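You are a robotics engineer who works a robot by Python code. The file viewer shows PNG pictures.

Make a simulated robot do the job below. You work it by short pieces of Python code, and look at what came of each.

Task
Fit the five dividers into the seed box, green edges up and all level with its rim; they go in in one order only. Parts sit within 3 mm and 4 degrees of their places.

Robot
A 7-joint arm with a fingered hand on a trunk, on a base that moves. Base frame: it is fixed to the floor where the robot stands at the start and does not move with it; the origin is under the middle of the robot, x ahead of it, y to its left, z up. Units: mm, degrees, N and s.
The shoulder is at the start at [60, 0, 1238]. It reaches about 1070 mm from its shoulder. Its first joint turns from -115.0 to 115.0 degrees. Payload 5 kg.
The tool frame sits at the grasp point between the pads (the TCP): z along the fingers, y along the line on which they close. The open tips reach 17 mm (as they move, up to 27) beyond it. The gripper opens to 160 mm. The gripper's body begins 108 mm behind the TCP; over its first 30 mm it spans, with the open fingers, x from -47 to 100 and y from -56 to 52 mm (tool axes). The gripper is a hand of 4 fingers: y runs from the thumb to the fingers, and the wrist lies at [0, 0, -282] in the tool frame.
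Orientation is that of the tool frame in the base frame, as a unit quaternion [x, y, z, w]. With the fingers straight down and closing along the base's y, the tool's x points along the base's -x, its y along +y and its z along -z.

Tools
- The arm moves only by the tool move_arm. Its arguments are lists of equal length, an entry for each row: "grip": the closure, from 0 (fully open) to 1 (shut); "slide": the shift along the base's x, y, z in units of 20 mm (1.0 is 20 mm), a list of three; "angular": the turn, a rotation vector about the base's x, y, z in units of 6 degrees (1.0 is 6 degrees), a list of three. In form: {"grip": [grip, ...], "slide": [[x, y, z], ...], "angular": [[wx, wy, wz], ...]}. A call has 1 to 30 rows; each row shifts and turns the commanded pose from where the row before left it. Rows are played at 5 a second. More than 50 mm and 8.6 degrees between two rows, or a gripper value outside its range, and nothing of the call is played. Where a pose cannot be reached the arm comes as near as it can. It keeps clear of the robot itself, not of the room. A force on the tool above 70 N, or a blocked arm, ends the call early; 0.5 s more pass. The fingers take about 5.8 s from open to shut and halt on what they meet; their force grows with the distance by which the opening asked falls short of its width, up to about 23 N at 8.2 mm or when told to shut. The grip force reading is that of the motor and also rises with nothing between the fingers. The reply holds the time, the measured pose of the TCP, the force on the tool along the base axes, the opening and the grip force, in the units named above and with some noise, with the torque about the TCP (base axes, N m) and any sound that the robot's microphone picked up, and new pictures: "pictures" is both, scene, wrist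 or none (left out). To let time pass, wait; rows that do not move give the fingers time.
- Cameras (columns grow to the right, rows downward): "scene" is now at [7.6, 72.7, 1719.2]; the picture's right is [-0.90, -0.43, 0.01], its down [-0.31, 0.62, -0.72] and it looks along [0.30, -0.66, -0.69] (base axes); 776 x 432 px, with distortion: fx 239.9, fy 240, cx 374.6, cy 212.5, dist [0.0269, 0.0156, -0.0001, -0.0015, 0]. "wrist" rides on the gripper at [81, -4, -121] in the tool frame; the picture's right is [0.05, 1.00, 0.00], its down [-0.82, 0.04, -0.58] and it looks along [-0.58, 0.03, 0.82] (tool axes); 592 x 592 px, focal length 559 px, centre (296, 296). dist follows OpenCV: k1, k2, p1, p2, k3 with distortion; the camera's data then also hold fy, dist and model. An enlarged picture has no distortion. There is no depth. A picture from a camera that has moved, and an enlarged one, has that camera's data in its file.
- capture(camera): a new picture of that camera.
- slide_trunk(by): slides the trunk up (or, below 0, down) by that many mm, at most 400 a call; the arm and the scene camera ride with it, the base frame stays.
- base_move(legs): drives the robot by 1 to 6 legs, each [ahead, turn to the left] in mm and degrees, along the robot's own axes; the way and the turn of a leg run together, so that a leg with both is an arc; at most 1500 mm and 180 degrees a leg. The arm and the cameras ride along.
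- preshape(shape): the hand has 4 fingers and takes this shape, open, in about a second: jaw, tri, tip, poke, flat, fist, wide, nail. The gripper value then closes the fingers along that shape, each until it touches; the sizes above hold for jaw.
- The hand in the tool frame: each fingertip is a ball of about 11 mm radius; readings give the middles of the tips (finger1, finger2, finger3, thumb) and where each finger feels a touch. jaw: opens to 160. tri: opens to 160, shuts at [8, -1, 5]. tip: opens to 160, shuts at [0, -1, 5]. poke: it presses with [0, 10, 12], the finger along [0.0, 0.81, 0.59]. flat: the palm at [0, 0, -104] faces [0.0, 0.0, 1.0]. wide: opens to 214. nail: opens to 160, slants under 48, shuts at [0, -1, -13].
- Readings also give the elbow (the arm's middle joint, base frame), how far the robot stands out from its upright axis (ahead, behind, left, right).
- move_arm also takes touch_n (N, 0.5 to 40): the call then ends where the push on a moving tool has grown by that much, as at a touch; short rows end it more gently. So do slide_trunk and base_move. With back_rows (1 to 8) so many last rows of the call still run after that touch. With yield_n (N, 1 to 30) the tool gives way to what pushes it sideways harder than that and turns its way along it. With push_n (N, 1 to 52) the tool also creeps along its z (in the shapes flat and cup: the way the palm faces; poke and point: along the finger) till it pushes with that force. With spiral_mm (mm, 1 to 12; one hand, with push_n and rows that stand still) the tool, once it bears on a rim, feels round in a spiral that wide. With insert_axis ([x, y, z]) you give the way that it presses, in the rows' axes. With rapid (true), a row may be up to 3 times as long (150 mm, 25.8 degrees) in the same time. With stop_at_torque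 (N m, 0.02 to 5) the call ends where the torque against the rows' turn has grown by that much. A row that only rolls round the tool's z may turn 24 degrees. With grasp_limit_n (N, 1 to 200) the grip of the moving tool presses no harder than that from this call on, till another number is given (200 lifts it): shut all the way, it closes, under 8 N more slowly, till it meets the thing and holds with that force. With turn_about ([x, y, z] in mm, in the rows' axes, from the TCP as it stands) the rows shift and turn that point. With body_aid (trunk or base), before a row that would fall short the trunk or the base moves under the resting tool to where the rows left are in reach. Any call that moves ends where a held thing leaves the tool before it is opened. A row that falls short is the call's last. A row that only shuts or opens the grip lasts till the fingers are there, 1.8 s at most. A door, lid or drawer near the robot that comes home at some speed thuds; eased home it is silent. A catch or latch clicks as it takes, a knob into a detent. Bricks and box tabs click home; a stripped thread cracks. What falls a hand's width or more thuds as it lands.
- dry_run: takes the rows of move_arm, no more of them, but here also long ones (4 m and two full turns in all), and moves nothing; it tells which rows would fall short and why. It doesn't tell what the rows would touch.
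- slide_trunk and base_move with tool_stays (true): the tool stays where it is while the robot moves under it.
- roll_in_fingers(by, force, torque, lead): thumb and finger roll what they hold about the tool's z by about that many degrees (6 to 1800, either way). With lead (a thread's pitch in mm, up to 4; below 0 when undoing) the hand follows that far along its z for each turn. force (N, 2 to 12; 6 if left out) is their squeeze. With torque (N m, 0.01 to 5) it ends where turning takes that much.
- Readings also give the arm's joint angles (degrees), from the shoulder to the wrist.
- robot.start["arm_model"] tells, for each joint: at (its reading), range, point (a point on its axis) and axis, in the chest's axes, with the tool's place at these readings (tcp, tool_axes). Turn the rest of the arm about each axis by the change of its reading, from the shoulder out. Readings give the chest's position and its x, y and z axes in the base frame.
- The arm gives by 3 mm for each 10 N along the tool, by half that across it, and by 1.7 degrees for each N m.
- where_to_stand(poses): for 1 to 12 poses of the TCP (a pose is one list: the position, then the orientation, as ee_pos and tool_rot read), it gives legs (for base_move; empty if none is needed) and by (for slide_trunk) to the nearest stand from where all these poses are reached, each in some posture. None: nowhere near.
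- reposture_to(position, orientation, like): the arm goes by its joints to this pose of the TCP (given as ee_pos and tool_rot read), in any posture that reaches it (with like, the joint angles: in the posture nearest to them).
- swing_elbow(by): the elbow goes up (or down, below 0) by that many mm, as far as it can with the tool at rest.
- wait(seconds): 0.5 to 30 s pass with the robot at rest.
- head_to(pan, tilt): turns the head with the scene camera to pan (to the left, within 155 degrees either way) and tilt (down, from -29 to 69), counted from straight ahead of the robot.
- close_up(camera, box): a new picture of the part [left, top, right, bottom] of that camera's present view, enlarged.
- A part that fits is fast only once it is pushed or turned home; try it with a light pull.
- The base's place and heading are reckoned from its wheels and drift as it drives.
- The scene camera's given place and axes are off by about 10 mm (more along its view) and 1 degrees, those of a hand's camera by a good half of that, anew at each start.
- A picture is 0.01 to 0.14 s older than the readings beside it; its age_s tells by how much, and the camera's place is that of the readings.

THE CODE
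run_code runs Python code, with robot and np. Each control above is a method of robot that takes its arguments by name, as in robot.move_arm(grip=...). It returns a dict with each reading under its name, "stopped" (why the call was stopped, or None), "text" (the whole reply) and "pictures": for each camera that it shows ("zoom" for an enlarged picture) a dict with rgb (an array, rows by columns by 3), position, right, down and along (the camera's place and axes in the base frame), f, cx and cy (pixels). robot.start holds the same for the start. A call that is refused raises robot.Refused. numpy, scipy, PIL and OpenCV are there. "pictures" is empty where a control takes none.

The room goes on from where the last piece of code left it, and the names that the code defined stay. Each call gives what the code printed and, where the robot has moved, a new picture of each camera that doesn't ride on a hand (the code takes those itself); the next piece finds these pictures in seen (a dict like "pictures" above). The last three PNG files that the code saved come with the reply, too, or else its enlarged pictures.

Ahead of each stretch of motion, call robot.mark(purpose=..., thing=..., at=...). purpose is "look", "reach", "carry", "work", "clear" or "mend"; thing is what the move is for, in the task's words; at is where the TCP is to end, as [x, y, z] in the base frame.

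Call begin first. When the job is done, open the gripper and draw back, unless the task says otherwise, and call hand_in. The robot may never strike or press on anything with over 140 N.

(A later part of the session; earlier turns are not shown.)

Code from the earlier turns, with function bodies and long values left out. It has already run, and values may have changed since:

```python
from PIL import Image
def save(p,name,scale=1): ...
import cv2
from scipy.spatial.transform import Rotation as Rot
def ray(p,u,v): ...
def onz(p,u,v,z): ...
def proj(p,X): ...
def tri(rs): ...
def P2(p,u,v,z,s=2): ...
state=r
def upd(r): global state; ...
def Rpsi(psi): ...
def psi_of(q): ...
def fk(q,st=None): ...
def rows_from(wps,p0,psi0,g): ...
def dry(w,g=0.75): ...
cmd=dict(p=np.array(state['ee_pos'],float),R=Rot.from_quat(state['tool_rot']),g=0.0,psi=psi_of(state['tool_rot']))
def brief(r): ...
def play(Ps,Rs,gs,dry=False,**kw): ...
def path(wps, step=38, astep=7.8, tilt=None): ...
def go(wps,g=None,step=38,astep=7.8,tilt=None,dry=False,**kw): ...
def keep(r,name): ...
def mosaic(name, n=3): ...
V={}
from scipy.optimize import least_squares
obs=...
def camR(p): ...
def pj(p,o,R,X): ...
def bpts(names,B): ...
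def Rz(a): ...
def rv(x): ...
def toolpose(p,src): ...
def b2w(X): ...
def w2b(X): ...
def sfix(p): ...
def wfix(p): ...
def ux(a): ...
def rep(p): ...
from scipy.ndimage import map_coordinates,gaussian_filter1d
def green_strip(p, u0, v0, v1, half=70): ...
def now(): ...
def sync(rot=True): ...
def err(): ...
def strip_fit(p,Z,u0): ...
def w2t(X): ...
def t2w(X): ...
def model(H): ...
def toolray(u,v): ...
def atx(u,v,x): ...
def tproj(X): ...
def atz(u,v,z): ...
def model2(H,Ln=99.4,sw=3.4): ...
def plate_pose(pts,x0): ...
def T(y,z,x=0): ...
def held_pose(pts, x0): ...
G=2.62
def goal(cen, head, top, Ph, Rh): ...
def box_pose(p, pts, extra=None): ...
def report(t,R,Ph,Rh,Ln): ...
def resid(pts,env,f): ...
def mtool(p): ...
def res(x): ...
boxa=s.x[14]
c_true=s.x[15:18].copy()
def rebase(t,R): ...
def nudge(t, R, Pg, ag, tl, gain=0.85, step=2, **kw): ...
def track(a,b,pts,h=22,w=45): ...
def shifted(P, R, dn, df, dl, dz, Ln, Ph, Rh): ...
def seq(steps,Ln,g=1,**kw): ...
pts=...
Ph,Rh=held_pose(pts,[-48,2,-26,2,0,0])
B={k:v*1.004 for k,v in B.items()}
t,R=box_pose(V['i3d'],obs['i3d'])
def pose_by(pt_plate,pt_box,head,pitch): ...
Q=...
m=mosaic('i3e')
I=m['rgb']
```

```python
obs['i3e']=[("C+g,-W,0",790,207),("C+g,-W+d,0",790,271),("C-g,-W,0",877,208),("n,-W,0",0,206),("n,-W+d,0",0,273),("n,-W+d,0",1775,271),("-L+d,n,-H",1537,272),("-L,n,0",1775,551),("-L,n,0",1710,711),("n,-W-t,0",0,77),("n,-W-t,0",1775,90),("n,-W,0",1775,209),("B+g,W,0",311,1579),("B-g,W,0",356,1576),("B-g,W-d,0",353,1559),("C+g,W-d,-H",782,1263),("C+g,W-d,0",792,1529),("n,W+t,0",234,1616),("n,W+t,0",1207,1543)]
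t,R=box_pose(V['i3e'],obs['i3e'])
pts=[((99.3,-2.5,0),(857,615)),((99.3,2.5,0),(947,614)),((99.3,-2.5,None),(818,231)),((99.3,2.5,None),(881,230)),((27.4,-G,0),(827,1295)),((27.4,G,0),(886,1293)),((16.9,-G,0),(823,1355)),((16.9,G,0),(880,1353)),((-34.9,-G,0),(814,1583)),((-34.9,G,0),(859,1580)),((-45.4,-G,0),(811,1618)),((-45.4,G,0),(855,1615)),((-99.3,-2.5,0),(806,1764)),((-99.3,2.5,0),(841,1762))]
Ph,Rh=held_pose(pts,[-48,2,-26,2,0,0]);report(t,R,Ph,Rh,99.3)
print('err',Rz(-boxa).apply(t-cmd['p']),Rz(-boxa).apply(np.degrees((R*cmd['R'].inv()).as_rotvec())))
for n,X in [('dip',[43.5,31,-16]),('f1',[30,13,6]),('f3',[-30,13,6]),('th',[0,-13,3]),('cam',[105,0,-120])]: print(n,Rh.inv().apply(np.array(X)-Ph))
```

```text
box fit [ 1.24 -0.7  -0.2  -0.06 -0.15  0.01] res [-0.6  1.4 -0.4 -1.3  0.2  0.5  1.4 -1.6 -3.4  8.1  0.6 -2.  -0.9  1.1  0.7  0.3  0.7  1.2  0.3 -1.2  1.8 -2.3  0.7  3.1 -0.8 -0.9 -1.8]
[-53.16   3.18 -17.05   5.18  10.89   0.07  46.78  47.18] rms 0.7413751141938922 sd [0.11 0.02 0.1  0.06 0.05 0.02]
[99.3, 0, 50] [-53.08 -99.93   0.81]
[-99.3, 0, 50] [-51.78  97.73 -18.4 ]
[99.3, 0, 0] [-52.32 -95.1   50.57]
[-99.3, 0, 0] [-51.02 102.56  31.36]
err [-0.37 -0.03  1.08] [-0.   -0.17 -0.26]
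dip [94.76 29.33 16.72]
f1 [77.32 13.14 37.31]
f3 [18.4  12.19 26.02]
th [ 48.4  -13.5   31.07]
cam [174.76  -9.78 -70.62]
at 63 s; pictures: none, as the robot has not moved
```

```python
def slide_box(steps,g=None,**kw):
    P=cmd['p'].copy();g=cmd['g'] if g is None else g
    return play([P+Rz(boxa).apply(s_) for s_ in steps],[cmd['R']]*len(steps),[g]*len(steps),**kw)
def crops(name,a=(100,600),b=(1276,1776),u=(600,1100)):
    I=mosaic(name)['rgb'];J=np.concatenate([I[a[0]:a[1],u[0]:u[1]],I[b[0]:b[1],u[0]:u[1]]],1)
    Image.fromarray(J).save('a.png')
r=slide_box([(.5,.1,.3),(.9,.2,0),(1.1,.2,-.8),(1.2,.2,-1.8),(1.2,.2,-3)],touch_n=1.5)
crops('i3f',a=(150,650))
```

```text
t 63.9 p [329.7, -716.8, 934.6] psi -82.39 z [-0.1156, 0.0769, -0.9903] F [-0.3, -0.5, -0.3] T [-0.02, -0.01, 0.07] w 5.5 gf 5.4 stop None
at 64 s; pictures: scene, a.png
```

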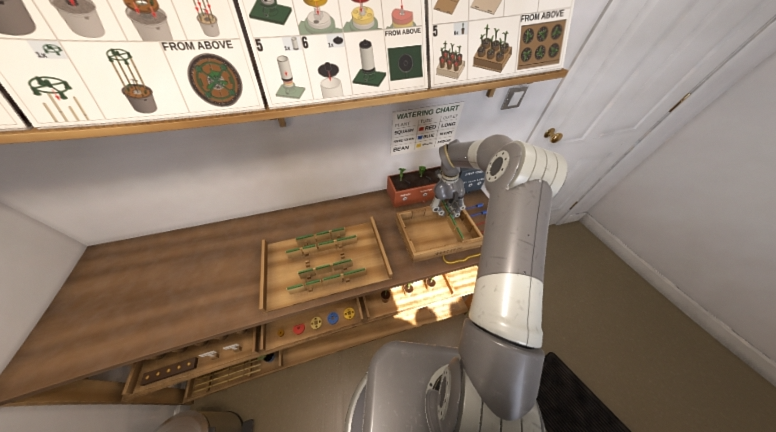

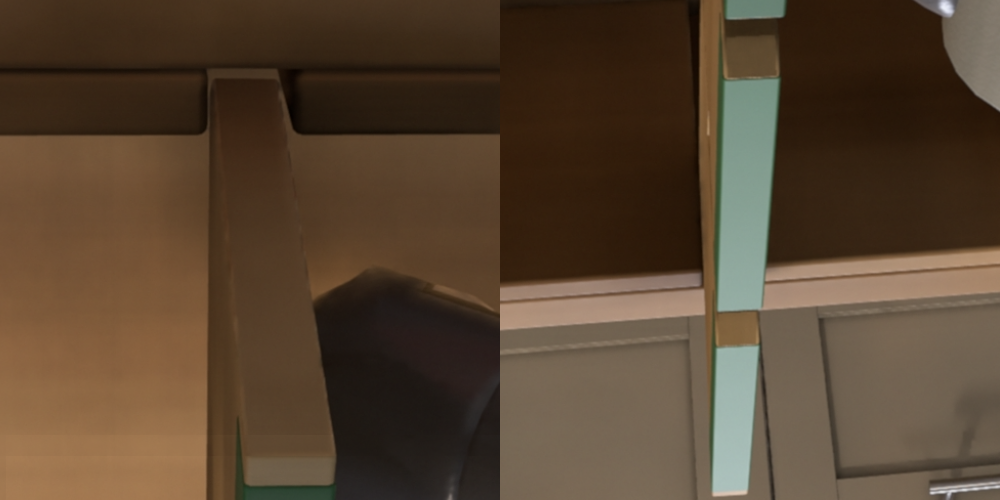

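```python
rebase(t+Rz(boxa).apply([1.2,.2,-3.3]),R)
Q=[pose_by([-99.3,0,50],[B['C'],y,z],270+boxa,f) for y,z,f in [(98,-22,4.9),(98.2,-22.5,4.0),(98.4,-23,3),(98.6,-24,2.0),(99,-25,1.1),(99.2,-27,.5),(99.3,-30,.3),(99.3,-33,.3),(99.3,-36,.3)]]
print(Q[0][0]-cmd['p'])
r=play([q[0] for q in Q],[q[1] for q in Q],[1]*len(Q),touch_n=2.5);print(r.get('touch'))
m=mosaic('i3g');save(m,'a.png',.5)
zs=robot.close_up(camera='scene',box=[395,185,505,264])['pictures']['zoom'];save(zs,'b.png',1.5)
```

```text
[-0.83 -0.48 -1.94]
t 66.1 p [327.5, -718.0, 907.5] psi -81.91 z [-0.1152, 0.1621, -0.98] F [0.6, 1.4, 0.2] T [-0.01, -0.03, 0.01] w 5.7 gf 6.0 stop None
[[29.8, 2.7, 5.3], [0.1, 3.4, 6.3], [-29.9, 3.7, 5.1], [0.1, -1.8, 4.7]]
at 66 s; pictures: scene, a.png, b.png
```

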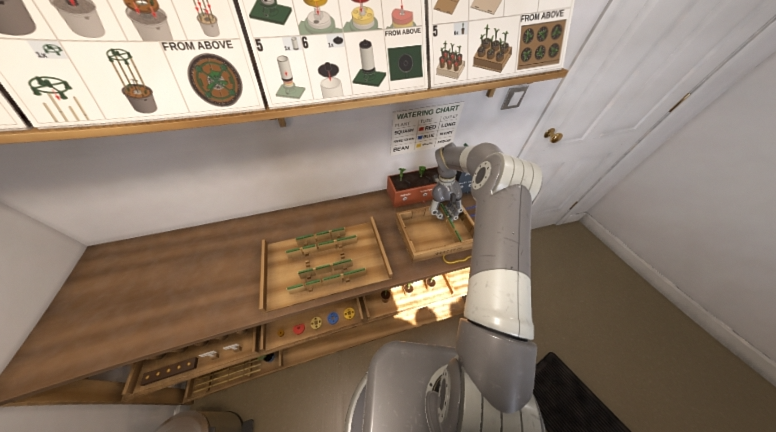

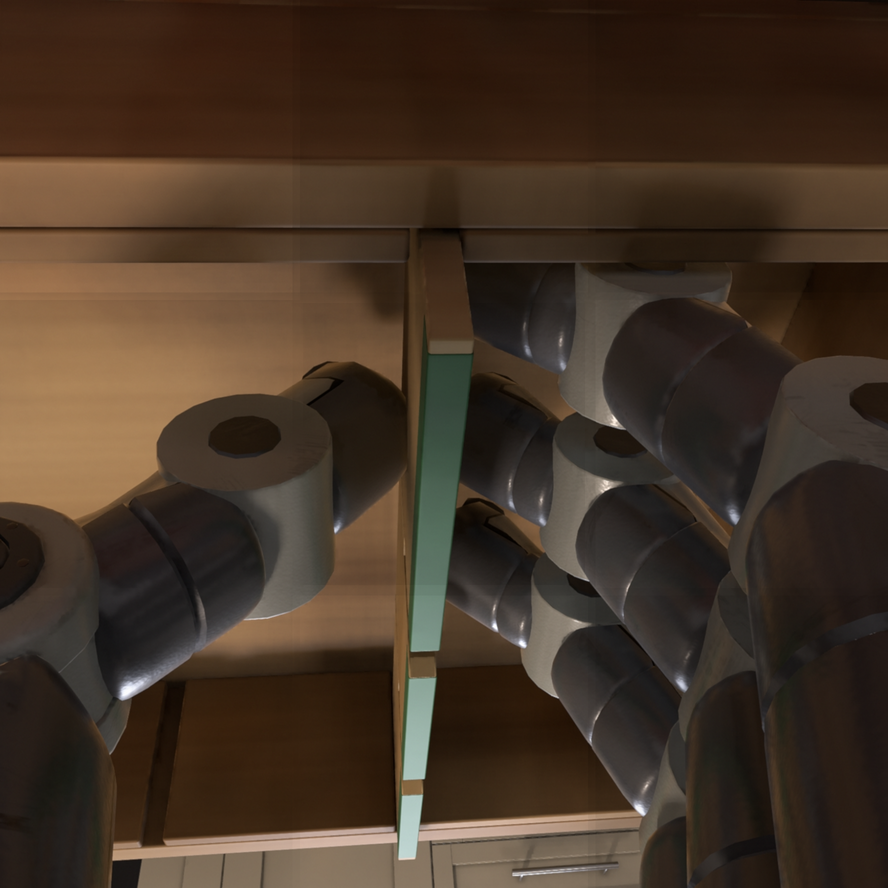

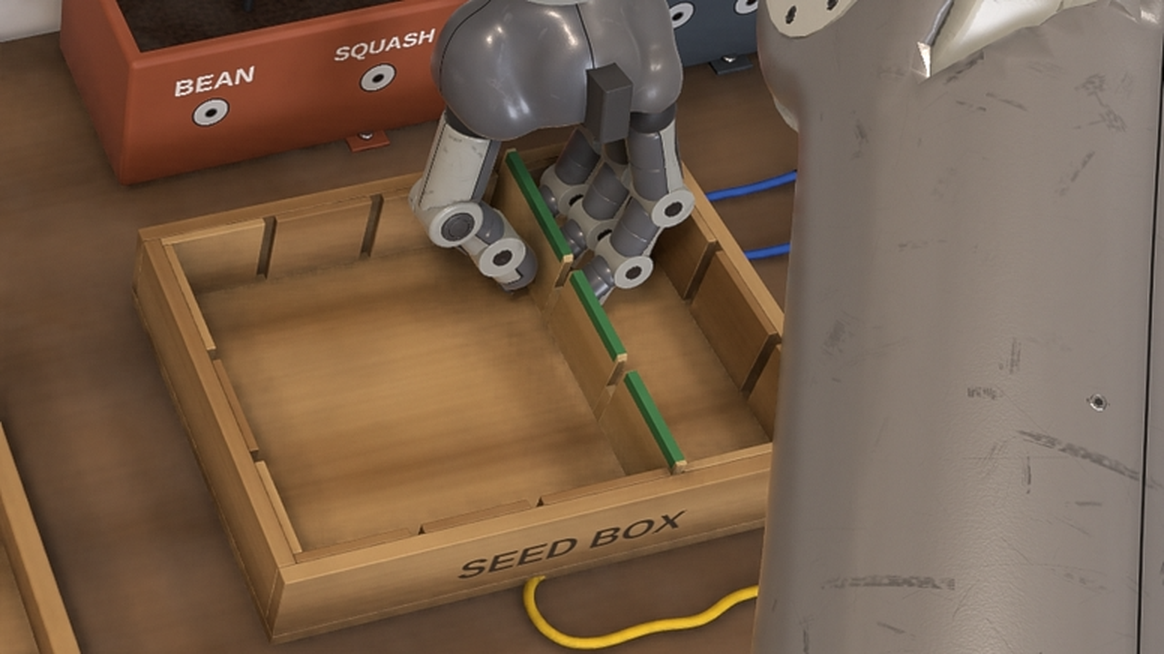

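```python
robot.mark(purpose='clear',thing='first divider (short, both slots up)',at=(cmd['p']+[0,3,0]).tolist())
r=slide_box([(0,.3,0),(0,.8,0),(0,2.5,0.5)],g=0.9);print(r['text'])
m=mosaic('i3h');save(m,'a.png',.5)
zs=robot.close_up(camera='scene',box=[395,185,505,264])['pictures']['zoom'];save(zs,'b.png',1.5)
```

```text
t 67.5 p [328.4, -715.2, 907.1] psi -81.92 z [-0.1166, 0.1634, -0.9796] F [-0.1, -0.2, -1.1] T [0.02, -0.02, 0.03] w 15.8 gf 0.0 stop None
time_s: 67.5
ee_pos: [328.4, -715.2, 907.1]
tool_rot: [0.754, -0.649, -0.098, -0.024]
wrist_force: [-0.1, -0.2, -1.1]
torque: [0.02, -0.02, 0.03]
grip_width: 15.8
gripper_force: 0.0
shape: jaw
fingertips: [[29.8, 19.0, 6.1], [-0.4, 18.2, 5.8], [-29.7, 18.0, 6.1], [0.1, -20.0, 3.5]]
joint angles: [11.3, 62.7, 16.7, 65.4, -47.5, 75.1, 60.8]
elbow: [398.6, -422.9, 1379.8]
joints allow a turn about the tool's z of: [180.0, -240.0]
trunk travel left (down, up): [-846.0, 144.0]
robot x, y, heading: [536.3, -25.5, -101.3]
stands out: [838.0, 302.0, 345.0, 345.0]
chest position: [535.6, -26.7, 1238.3]
chest axes: [[-0.1959, -0.9806, 0.0], [0.9806, -0.1959, 0.0], [0.0, 0.0, 1.0]]
head pan, tilt: [5.1, 50.0]
at 68 s; pictures: scene, a.png, b.png
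```

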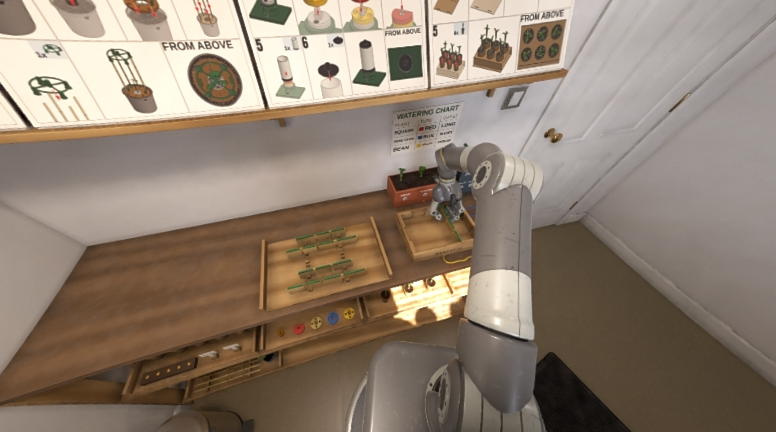

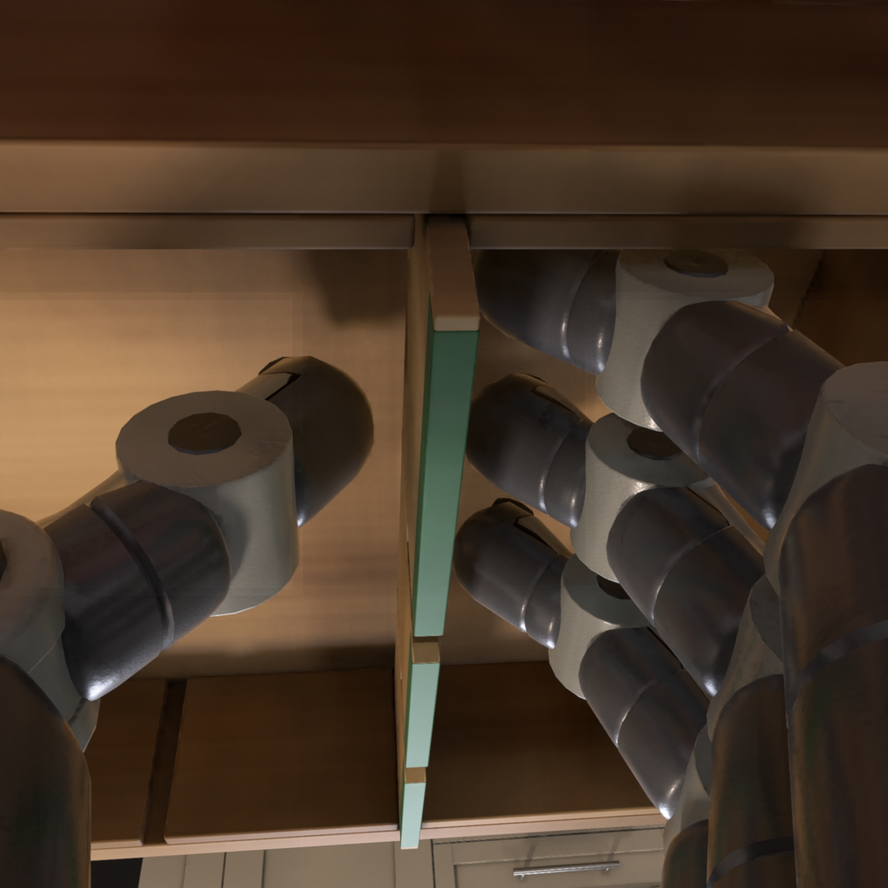

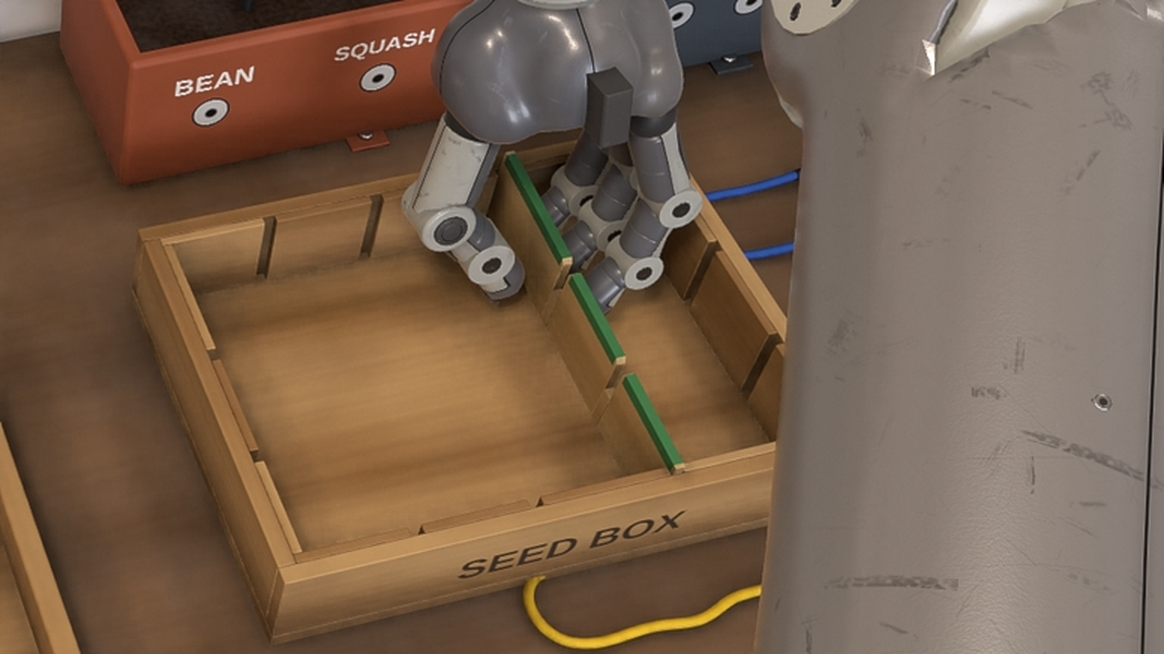

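```python
a=psi_of(cmd['R'].as_quat());cmd['psi']=a+360*round((cmd['psi']-a)/360)
c=w2b(cmd['p']);print(c)
robot.mark(purpose='work',thing='first divider (short, both slots up)',at=b2w([B['C']+16,-48,18]).tolist())
hd=270+boxa
r=go([[*b2w([c[0]-1.5,c[1]+2,15]),hd],[*b2w([c[0],c[1]+1,38]),hd],[*b2w([B['C']+12,-48,44]),hd],[*b2w([B['C']+16,-48,40]),hd]],step=13)
r=go([[*b2w([B['C']+16,-48,17]),hd]],step=3,touch_n=8);print(r['text'])
m=mosaic('i3i');save(m,'a.png',.5)
zs=robot.close_up(camera='scene',box=[395,185,505,264])['pictures']['zoom'];save(zs,'b.png',1.5)
```

```text
[-51.28 -46.36 -11.69]
t 69.4 p [344.6, -714.0, 959.0] psi -81.08 z [-0.0069, -0.002, -1.0] F [0.2, -0.4, -0.2] T [0.03, 0.02, -0.02] w 15.8 gf 0.0 stop None
t 71.7 p [341.7, -712.9, 936.7] psi -80.92 z [-0.0082, -0.0035, -1.0] F [0.3, -0.6, 3.6] T [-0.06, 0.07, -0.01] w 15.9 gf 0.1 stop None
time_s: 71.7
ee_pos: [341.7, -712.9, 936.7]
tool_rot: [0.761, -0.649, -0.002, 0.004]
wrist_force: [0.3, -0.6, 3.6]
torque: [-0.06, 0.07, -0.01]
grip_width: 15.9
gripper_force: 0.1
shape: jaw
fingertips: [[29.8, 19.0, 6.1], [-0.4, 18.2, 5.8], [-29.7, 18.0, 6.1], [0.1, -20.0, 3.5]]
touch: [[29.2, 16.8, 17.4], [1.1, 15.6, 17.9], [-34.9, 15.8, 17.5], -]
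joint angles: [19.5, 54.5, 23.6, 78.5, -41.3, 60.7, 64.0]
elbow: [366.6, -382.4, 1433.3]
joints allow a turn about the tool's z of: [190.0, -240.0]
trunk travel left (down, up): [-846.0, 144.0]
robot x, y, heading: [536.3, -25.5, -101.3]
stands out: [814.0, 302.0, 345.0, 345.0]
chest position: [537.4, -26.5, 1237.2]
chest axes: [[-0.1959, -0.9806, 0.0001], [0.9806, -0.1959, 0.0], [0.0001, 0.0001, 1.0]]
head pan, tilt: [5.1, 50.0]
at 72 s; pictures: scene, a.png, b.png
```

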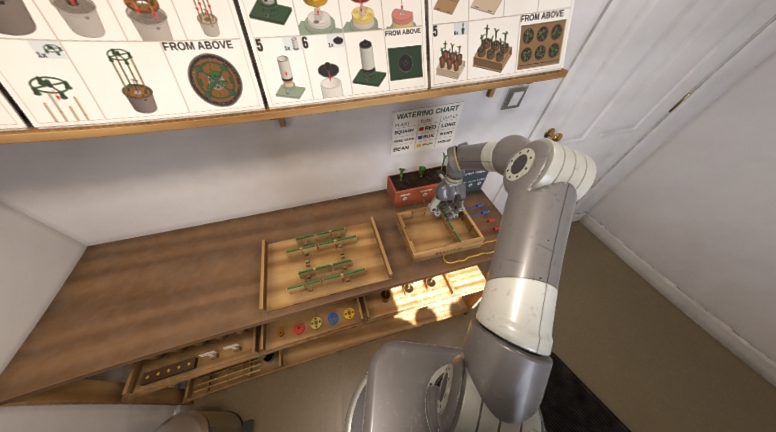

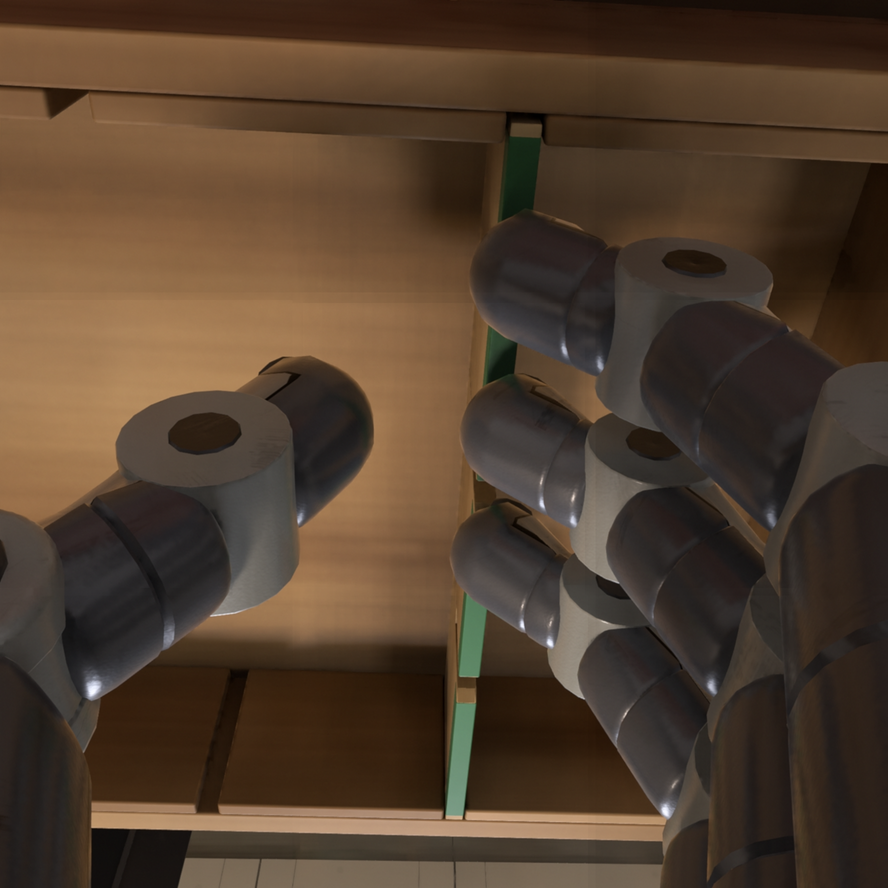

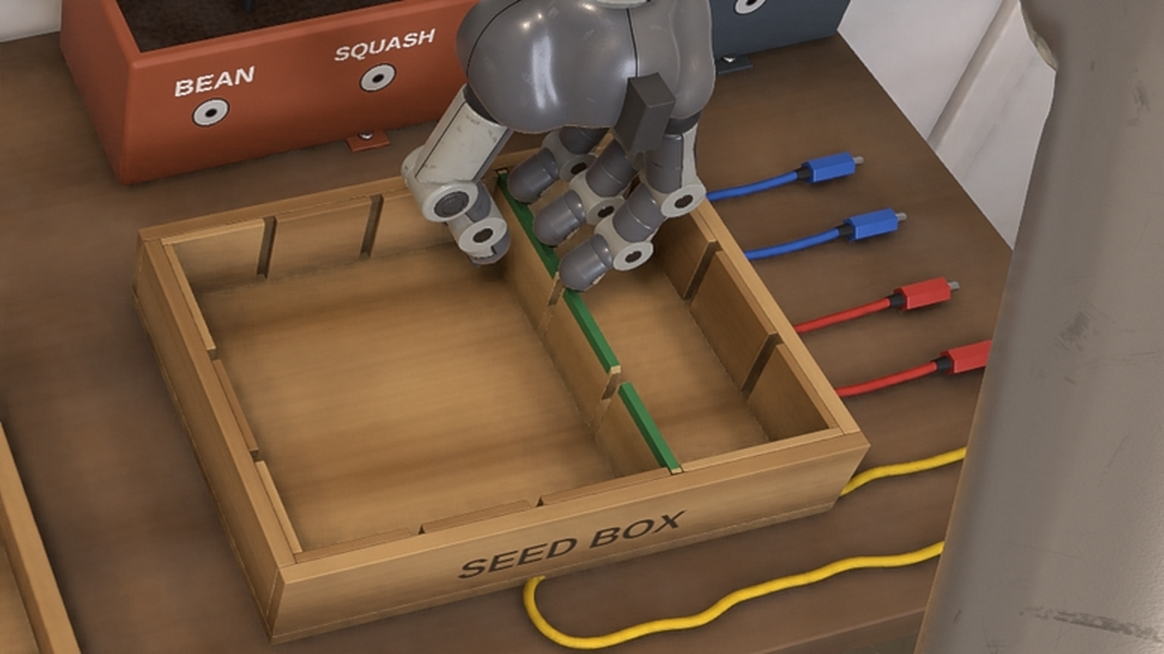

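```python
T0=np.array([839.3,-571.9,868.5])
h=t2w([3,100.6+2,0]);x,y,z=cmd['p']
w=[[x+4,y+3,965,281],[x+110,y+55,992,305],[h[0]-50,h[1]-15,985,366],[h[0],h[1],945,369.63]]
print(go(w,g=0.912,dry=True))
robot.mark(purpose='reach',thing='second divider (long, front)',at=[float(h[0]),float(h[1]),908])
r=go(w,g=0.912);err();print(r['fingertips'],r['joint angles'])
m=mosaic('d1a');save(m,'a.png',.5)
def rack_fit(p,marks,Ln):
    # pose of a standing divider in the tool frame from its green top; marks: x of the green ends, from the picture's top down
    E=green_strip(p,lambda v:860-v*40/1500,2,1775,half=110);E=E[np.isfinite(E).all(1)]
    br=np.where(np.diff(E[:,0])>12)[0];ends=[v for i in br for v in (E[i,0]+.5,E[i+1,0]-.5)]+([E[-1,0]+.5] if E[-1,0]<1770 else [])
    print('ends',ends);assert len(ends)==len(marks)
    k=np.polyfit(E[:,0],E[:,1:].mean(1),1);ok=abs(np.polyval(k,E[:,0])-E[:,1:].mean(1))<2;k=np.polyfit(E[ok,0],E[ok,1:].mean(1),1)
    t,R=mtool(p);o=t+R.apply(c_true);D=np.array([R.apply(toolray(np.polyval(k,v),v)) for v in ends]);D=D/-D[:,2:]
    u=(D[0]-D[-1]);u/=np.linalg.norm(u);c=np.polyfit(D@u,marks,1);Hh=c[0]
    cen=np.mean([o+d*Hh-u*m_ for d,m_ in zip(D,marks)],0);ang=np.degrees(np.arctan2(u[1],u[0]))
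    print('centre',cen,'heading',ang,'res',np.polyval(c,D@u)-marks,'tool',t,'in tool',R.inv().apply(cen-t));return cen,ang,t,R
cen,ang,t,R=rack_fit(m,[20.1+5.25,20.1-5.25,-52.15+5.25,-52.15-5.25,-137.5],139.3)
```

```text
every row is in reach
fingertips at the last pose, as now bent (base frame): [[859.0, -483.0, 939.0], [830.0, -488.0, 939.0], [800.0, -493.0, 939.0], [823.0, -450.0, 940.0]]
t 75.8 p [826.3, -470.1, 943.1] psi 9.87 z [0.0003, -0.004, -1.0] F [0.3, 0.7, 0.0] T [-0.02, 0.04, 0.03] w 13.4 gf 0.1 stop None
true [ 824.82 -469.9   944.08] psi 9.68 err [-0.28  0.34 -0.92] [-0.35  0.05  0.05] ee-true [ 1.48 -0.2  -0.98]
[[29.9, 17.6, 5.6], [-0.4, 18.2, 5.8], [-30.7, 17.0, 5.9], [-0.4, -18.7, 3.8]] [-13.5, 42.8, 43.9, 114.5, -58.2, 48.2, 52.3]
ends [np.float64(544.5), np.float64(645.5), np.float64(1113.5), np.float64(1179.5), np.float64(1559.5)]
centre [ 821.51 -473.67  916.26] heading 9.580149931781673 res [ 0.11  0.07  0.04 -0.4   0.18] tool [ 825.56 -470.    943.59] in tool [-4.55  2.78 27.35]
at 76 s; pictures: scene, a.png
```

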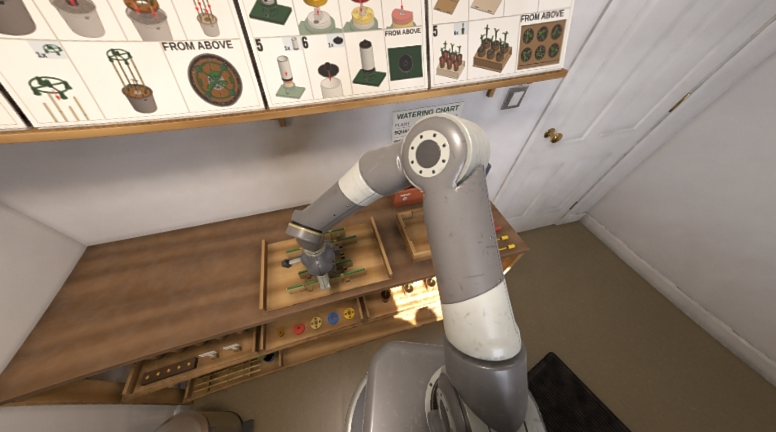

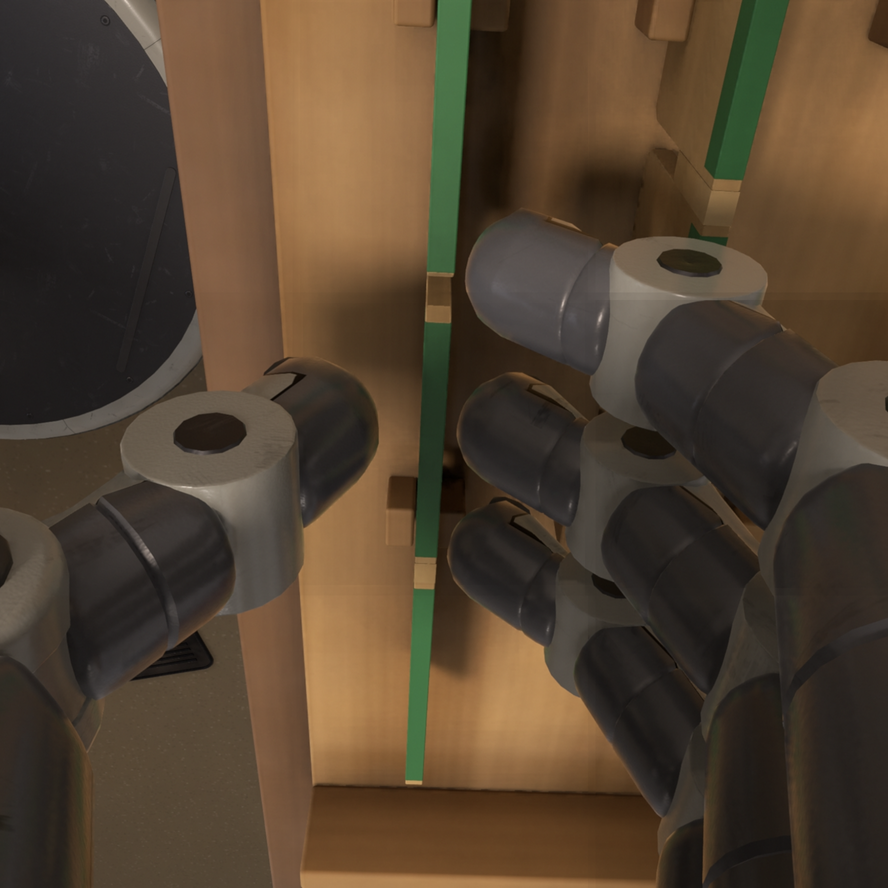

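```python
def take(cen,ang,t,s,depth=10,side=2.0,name=None):
    rebase(t,cmd['R']);Rg=Rpsi(360+ang)
    P=cen+Rg.apply([s,-side,depth])
    r=go([[*(P+[0,0,26]),360+ang],[*P,360+ang]],step=11);print('touch',r.get('touch'))
    P=cen+Rg.apply([s,-.7,depth])
    r=play([P]*4,[Rg]*4,[1]*4,grasp_limit_n=7);print(r['fingertips'],r.get('touch'))
    return r
r=take(cen,ang,t,3)
m=mosaic('d1b');save(m,'a.png',.5)
```

```text
t 77.3 p [825.3, -470.6, 905.3] psi 9.87 z [0.0003, -0.004, -1.0] F [0.6, 0.0, 0.1] T [-0.02, 0.0, 0.04] w 13.4 gf 0.0 stop None
touch None
t 78.5 p [825.4, -472.7, 906.4] psi 9.87 z [0.0003, -0.004, -1.0] F [-0.3, -0.3, 0.2] T [-0.02, -0.03, -0.01] w 2.0 gf 7.2 stop None
[[30.6, 11.1, 5.6], [0.1, 11.1, 6.2], [-29.6, 11.6, 6.2], [0.2, -13.0, 3.9]] [[30.6, 1.9, 5.9], [-0.2, 2.4, 5.9], [-29.4, 2.5, 5.7], [0.2, -3.2, 4.6]]
at 78 s; pictures: scene, a.png
```

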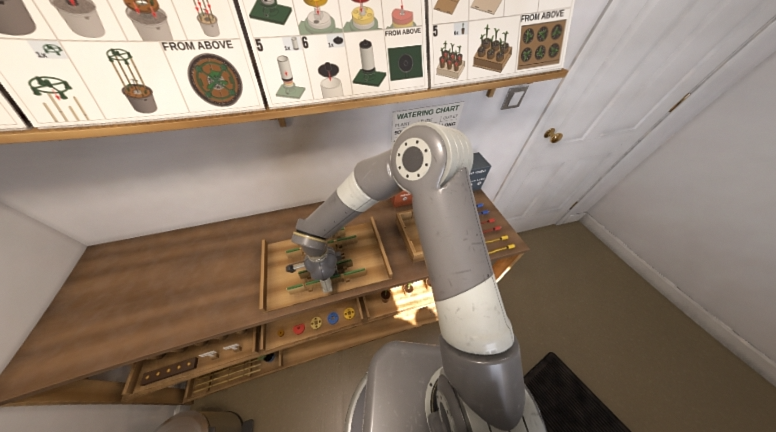

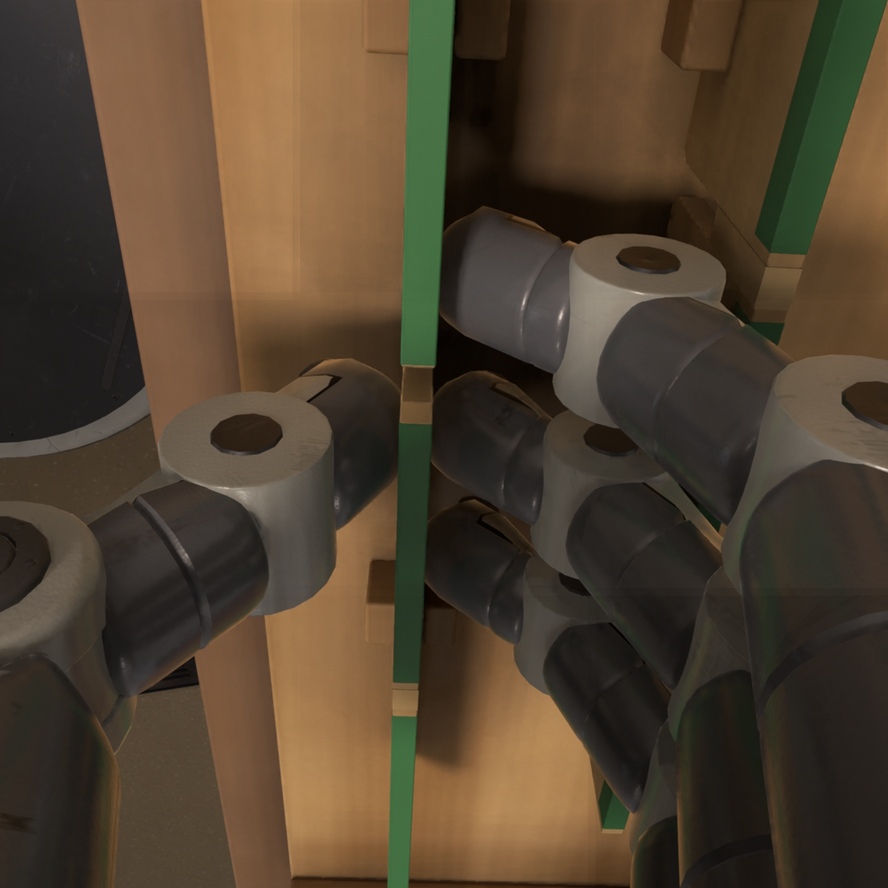

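```python
x,y,z=cmd['p'];hd=cmd['psi']
robot.mark(purpose='carry',thing='second divider (long, front)',at=b2w([3,B['F'],-10]).tolist())
r=go([[x,y,z+24,hd]],step=8);print(r['fingertips'],r.get('touch'))
m=mosaic('d1c')
def side_by(names,u=(640,1040),sc=.6):
    J=np.concatenate([V[k]['rgb'][:,u[0]:u[1]] for k in names],1);Image.fromarray(J).resize((int(J.shape[1]*sc),int(J.shape[0]*sc)),Image.LANCZOS).save('a.png')
side_by(['d1b','d1c'])
```

```text
t 80.0 p [826.4, -472.7, 931.1] psi 9.87 z [0.0003, -0.004, -1.0] F [0.0, 0.2, -1.3] T [-0.02, -0.04, 0.02] w 1.1 gf 7.1 stop None
[[30.6, 11.1, 5.6], [0.5, 11.2, 6.8], [-29.8, 11.1, 6.8], [0.2, -13.0, 3.9]] [[30.5, 2.5, 5.7], [0.2, 2.8, 6.3], [-29.6, 1.9, 6.6], [0.2, -2.9, 6.1]]
at 80 s; pictures: scene, a.png
```

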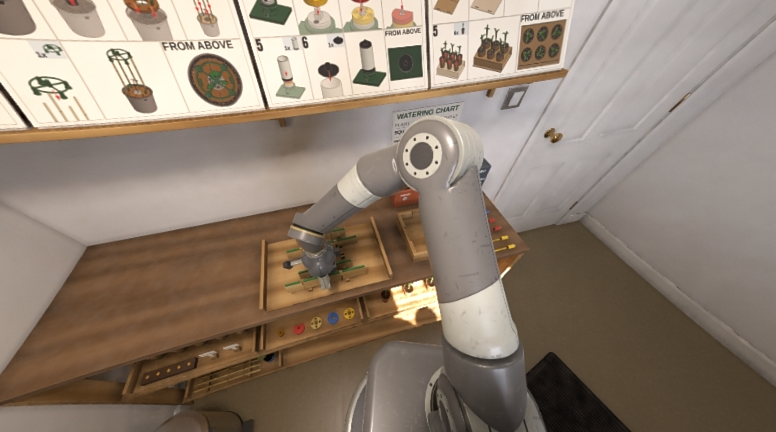

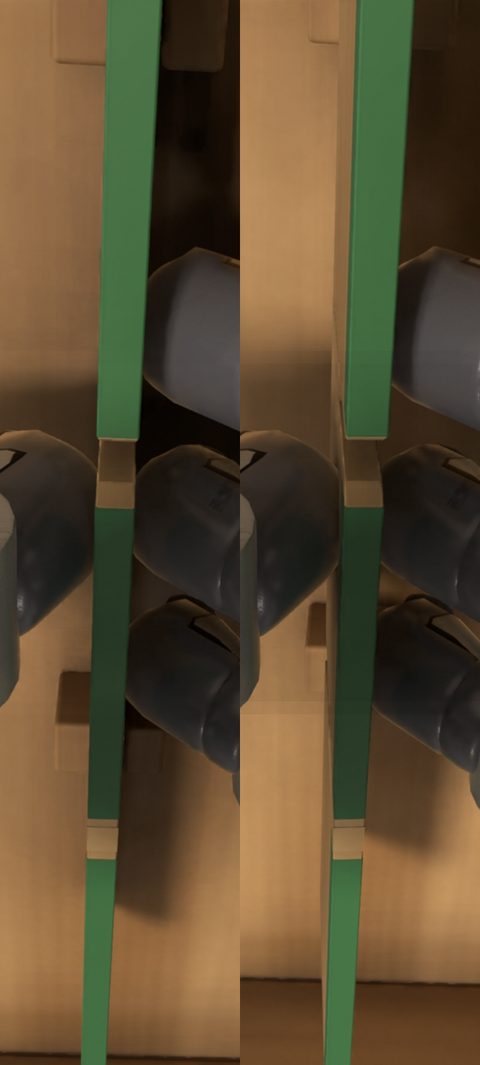

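```python
def strip_line(p):
    E=green_strip(p,lambda v:860-v*40/1500,2,1775,half=110);E=E[np.isfinite(E).all(1)]
    br=np.where(np.diff(E[:,0])>12)[0];ends=[float(v) for i in br for v in (E[i,0]+.5,E[i+1,0]-.5)]+([float(E[-1,0]+.5)] if E[-1,0]<1770 else [])
    ks=[]
    for j in (1,2):
        k=np.polyfit(E[:,0],E[:,j],1)
        for th in (3,1.2): ok=abs(np.polyval(k,E[:,0])-E[:,j])<th;k=np.polyfit(E[ok,0],E[ok,j],1)
        ks.append(k)
    return ks,ends
import warnings;warnings.filterwarnings('ignore')
r=upd(robot.wait(seconds=0.8));brief(r);m=mosaic('d1d')
for k in ('d1b','d1c','d1d'):
    ks,ends=strip_line(V[k]);print(k,[np.polyval(q,[100,1700]) for q in ks],ends)
```

```text
t 80.8 p [826.4, -472.8, 931.0] psi 9.87 z [0.0003, -0.004, -1.0] F [-0.2, -0.5, 0.3] T [0.01, 0.0, -0.02] w 1.1 gf 6.7 stop None
d1b [array([815.97, 776.84]), array([904.46, 820.05])] [730.5, 847.5, 1364.5, 1432.5]
d1c [array([831.88, 782.89]), array([924.08, 828.04])] [727.5, 846.5, 1364.5, 1434.5]
d1d [array([831.88, 782.9 ]), array([924.06, 828.04])] [727.5, 846.5, 1364.5, 1434.5]
at 81 s; pictures: scene, 438_zoom.png, 439_zoom.png, 440_zoom.png
```

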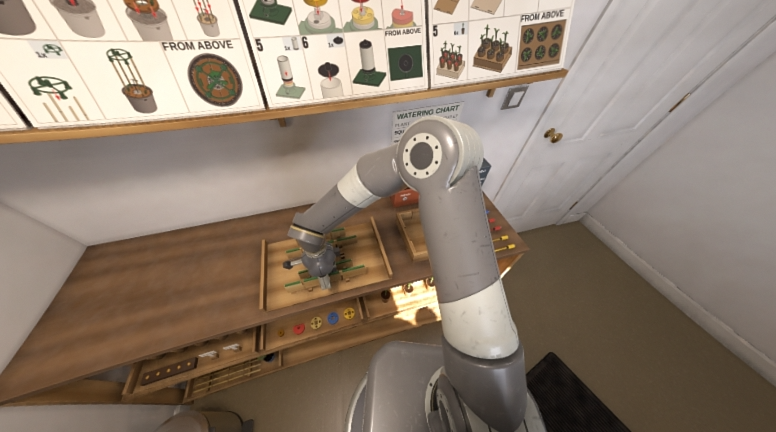

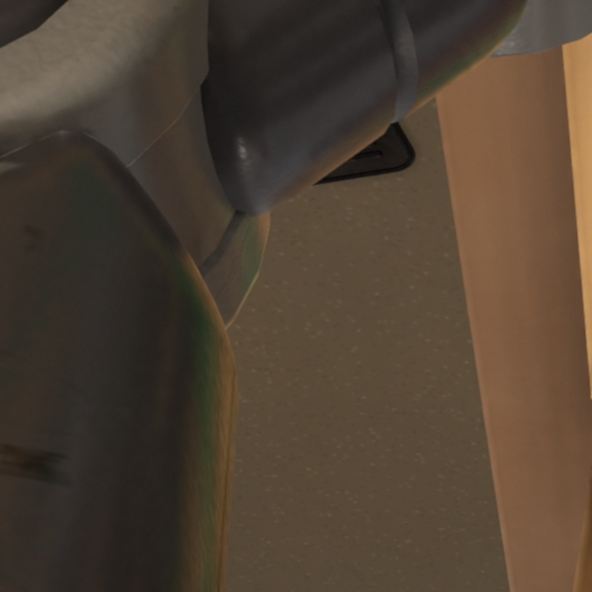

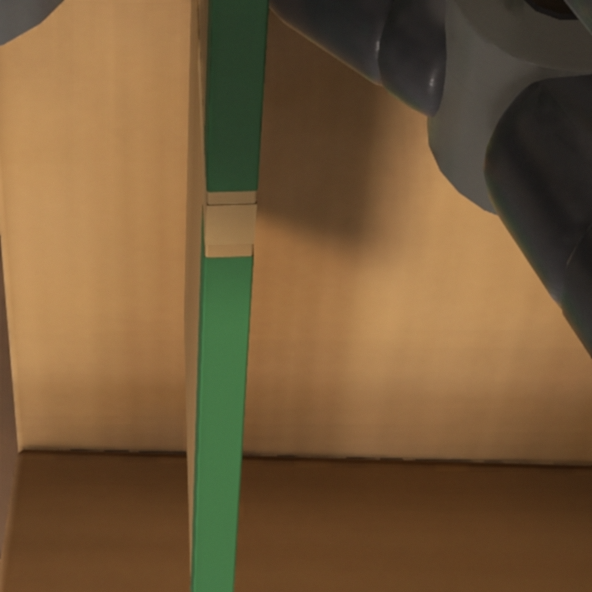

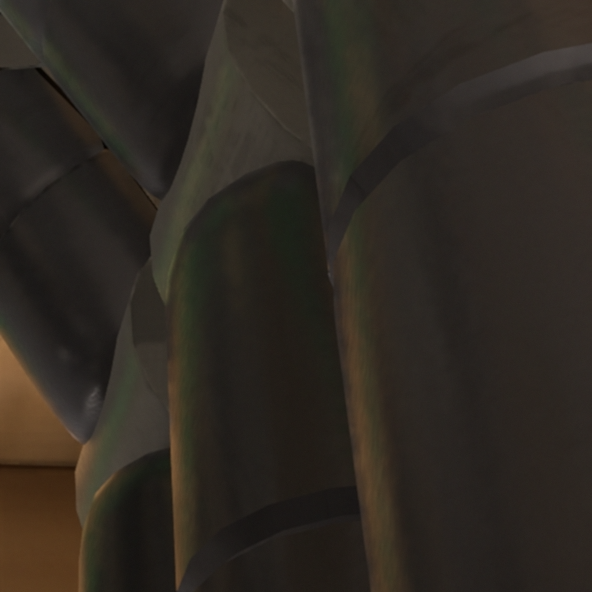

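```python
def bottom_line(p,kl):
    I=cv2.GaussianBlur(p['rgb'].astype(np.float32),(0,0),.8);Lg=np.log(I+8)
    Gx=np.linalg.norm(np.gradient(Lg[:,700:900],axis=1),axis=2);vs=np.r_[10:700:4,1000:1450:4].astype(float);best=[]
    for a in np.arange(5,50,.5):
        for b in np.arange(3,30,.5):
            u=np.polyval(kl,vs)-(a+(b-a)*vs/1450)
            best.append((np.minimum(map_coordinates(Gx,[vs,u-700],order=1),.25).mean(),a,b))
    sc,a,b=max(best);print('bottom edge',round(sc,3),a,b);return np.array([kl[0]-(b-a)/1450,kl[1]-a])
def held_auto(p,marks,x0,prior=(3,3,1.0,5,.3,3)):
    (kl,kr),ends=strip_line(p);kb=bottom_line(p,kl)
    I=p['rgb'].astype(float);Gn=(I[...,1]-I[...,0])/(I[...,1]+I[...,0]+10);E2=[]
    for n,e in enumerate(ends):
        vs=np.arange(int(e)-24,int(e)+25);u=np.polyval(kr,vs)-18;y=map_coordinates(Gn,[vs,u],order=1,mode='nearest')>.05
        E2.append(vs[0]-.5+y.sum() if n%2==0 else vs[-1]+.5-y.sum())
    marks=marks[:len(E2)];print('ends',E2)
    def res(x):
        f=lambda X:tproj(Rot.from_euler('xyz',x[3:],degrees=True).apply(X)+x[:3]);out=[]
        for k,y,z,w in ((kr,G,0,2),(kl,-G,7,1),(kb,-2.5,50,2)):
            q=f([[55,y,z],[0,y,z],[-90,y,z]]);out+=list(w*(q[:,0]-np.polyval(k,q[:,1])))
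        out+=list((f([[m_,1.2,0] for m_ in marks])[:,1]-E2)/1.5)
        return np.r_[out,(x-x0)/np.array(prior)]
    s=least_squares(res,np.array(x0,float));print('held',s.x,np.round(s.fun,1));return s.x[:3],Rot.from_euler('xyz',s.x[3:],degrees=True),s.x
ML=[20.1+5.25,20.1-5.25,-52.15+5.25,-52.15-5.25,-137.5]
Ph,Rh,xh=held_auto(V['d1d'],ML,[-3,1,-10,5,0,0])
def goal2(cen,head,low,pitch=0):
    P,Rw=pose_by([0,0,50],[cen[0],cen[1],low],head,pitch);a=psi_of(Rw.as_quat());a+=360*round((head-a)/360)
    return P,a,np.degrees((Rpsi(a).inv()*Rw).as_rotvec())
Pg,ag,tl=goal2((0,B['F']),360+boxa,9,0.8);print(Pg,ag,tl)
x,y,z=cmd['p']
w=[[x-2,y,975,hd],[x-70,y-22,995,hd],[Pg[0]+45,Pg[1]+12,995,ag],[*Pg,ag]]
print(go(w,step=28,tilt=tl,dry=True))
```

```text
bottom edge 0.114 29.5 16.5
ends [np.float64(727.5), np.float64(846.5), np.float64(1364.5), np.float64(1433.5)]
held [ -2.73   0.72 -10.74   4.72  -0.37   0.17] [ 0.3  0.7  1.  -1.4 -1.4 -1.3  0.6  0.  -0.5  0.8 -0.4  0.2 -1.   0.1 -0.1 -0.7 -0.1 -1.2  0.1]
[ 367.15 -621.37  966.86] 369.0944692452457 [-4.73  1.16  0.05]
every row is in reach
fingertips at the last pose, as now bent (base frame): [[400.0, -628.0, 963.0], [370.0, -633.0, 962.0], [340.0, -638.0, 961.0], [366.0, -609.0, 963.0]]
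at 81 s; pictures: scene
```

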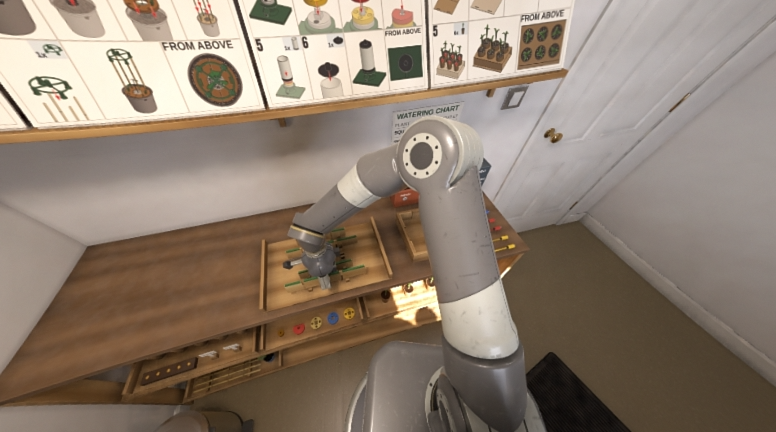

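```python
r=go(w,step=28,tilt=tl);err();print(r.get('touch'),r['joint angles'])
m=mosaic('i1a');save(m,'a.png')
Ph,Rh,xh=held_auto(m,ML,[-3,1,-10,5,0,0])
zs=robot.close_up(camera='scene',box=[390,190,500,264])['pictures']['zoom'];save(zs,'b.png',1.5)
```

```text
t 85.5 p [369.9, -619.2, 964.7] psi 9.33 z [0.0267, -0.082, -0.9963] F [-0.9, 0.1, -1.3] T [0.0, 0.02, 0.01] w 1.3 gf 7.5 stop None
true [ 368.72 -619.68  965.7 ] psi 9.22 err [ 1.56  1.69 -1.17] [-0.39  0.37  0.12] ee-true [ 1.18  0.48 -1.  ]
[[30.7, 1.8, 5.0], [0.1, 2.3, 5.8], [-30.5, 1.4, 6.2], [-0.5, -2.7, 5.4]] [40.4, 45.0, 44.3, 105.2, -54.6, 49.7, -8.4]
bottom edge 0.21 16.5 9.5
ends [np.float64(731.5), np.float64(849.5), np.float64(1021.5), np.float64(1033.5), np.float64(1362.5), np.float64(1429.5)]
Traceback (most recent call last):
  File "code57", line 3, in <module>
    Ph,Rh,xh=held_auto(m,ML,[-3,1,-10,5,0,0])
             ~~~~~~~~~^^^^^^^^^^^^^^^^^^^^^^^
  File "code56", line 22, in held_auto
    s=least_squares(res,np.array(x0,float));print('held',s.x,np.round(s.fun,1));return s.x[:3],Rot.from_euler('xyz',s.x[3:],degrees=True),s.x
  File "code56", line 20, in res
    out+=list((f([[m_,1.2,0] for m_ in marks])[:,1]-E2)/1.5)
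               ~~~~~~~~~~~~~~~~~~~~~~~~~~~~~~~~~~~~^~~
ValueError: operands could not be broadcast together with shapes (5,) (6,)
at 86 s; pictures: scene, a.png
```

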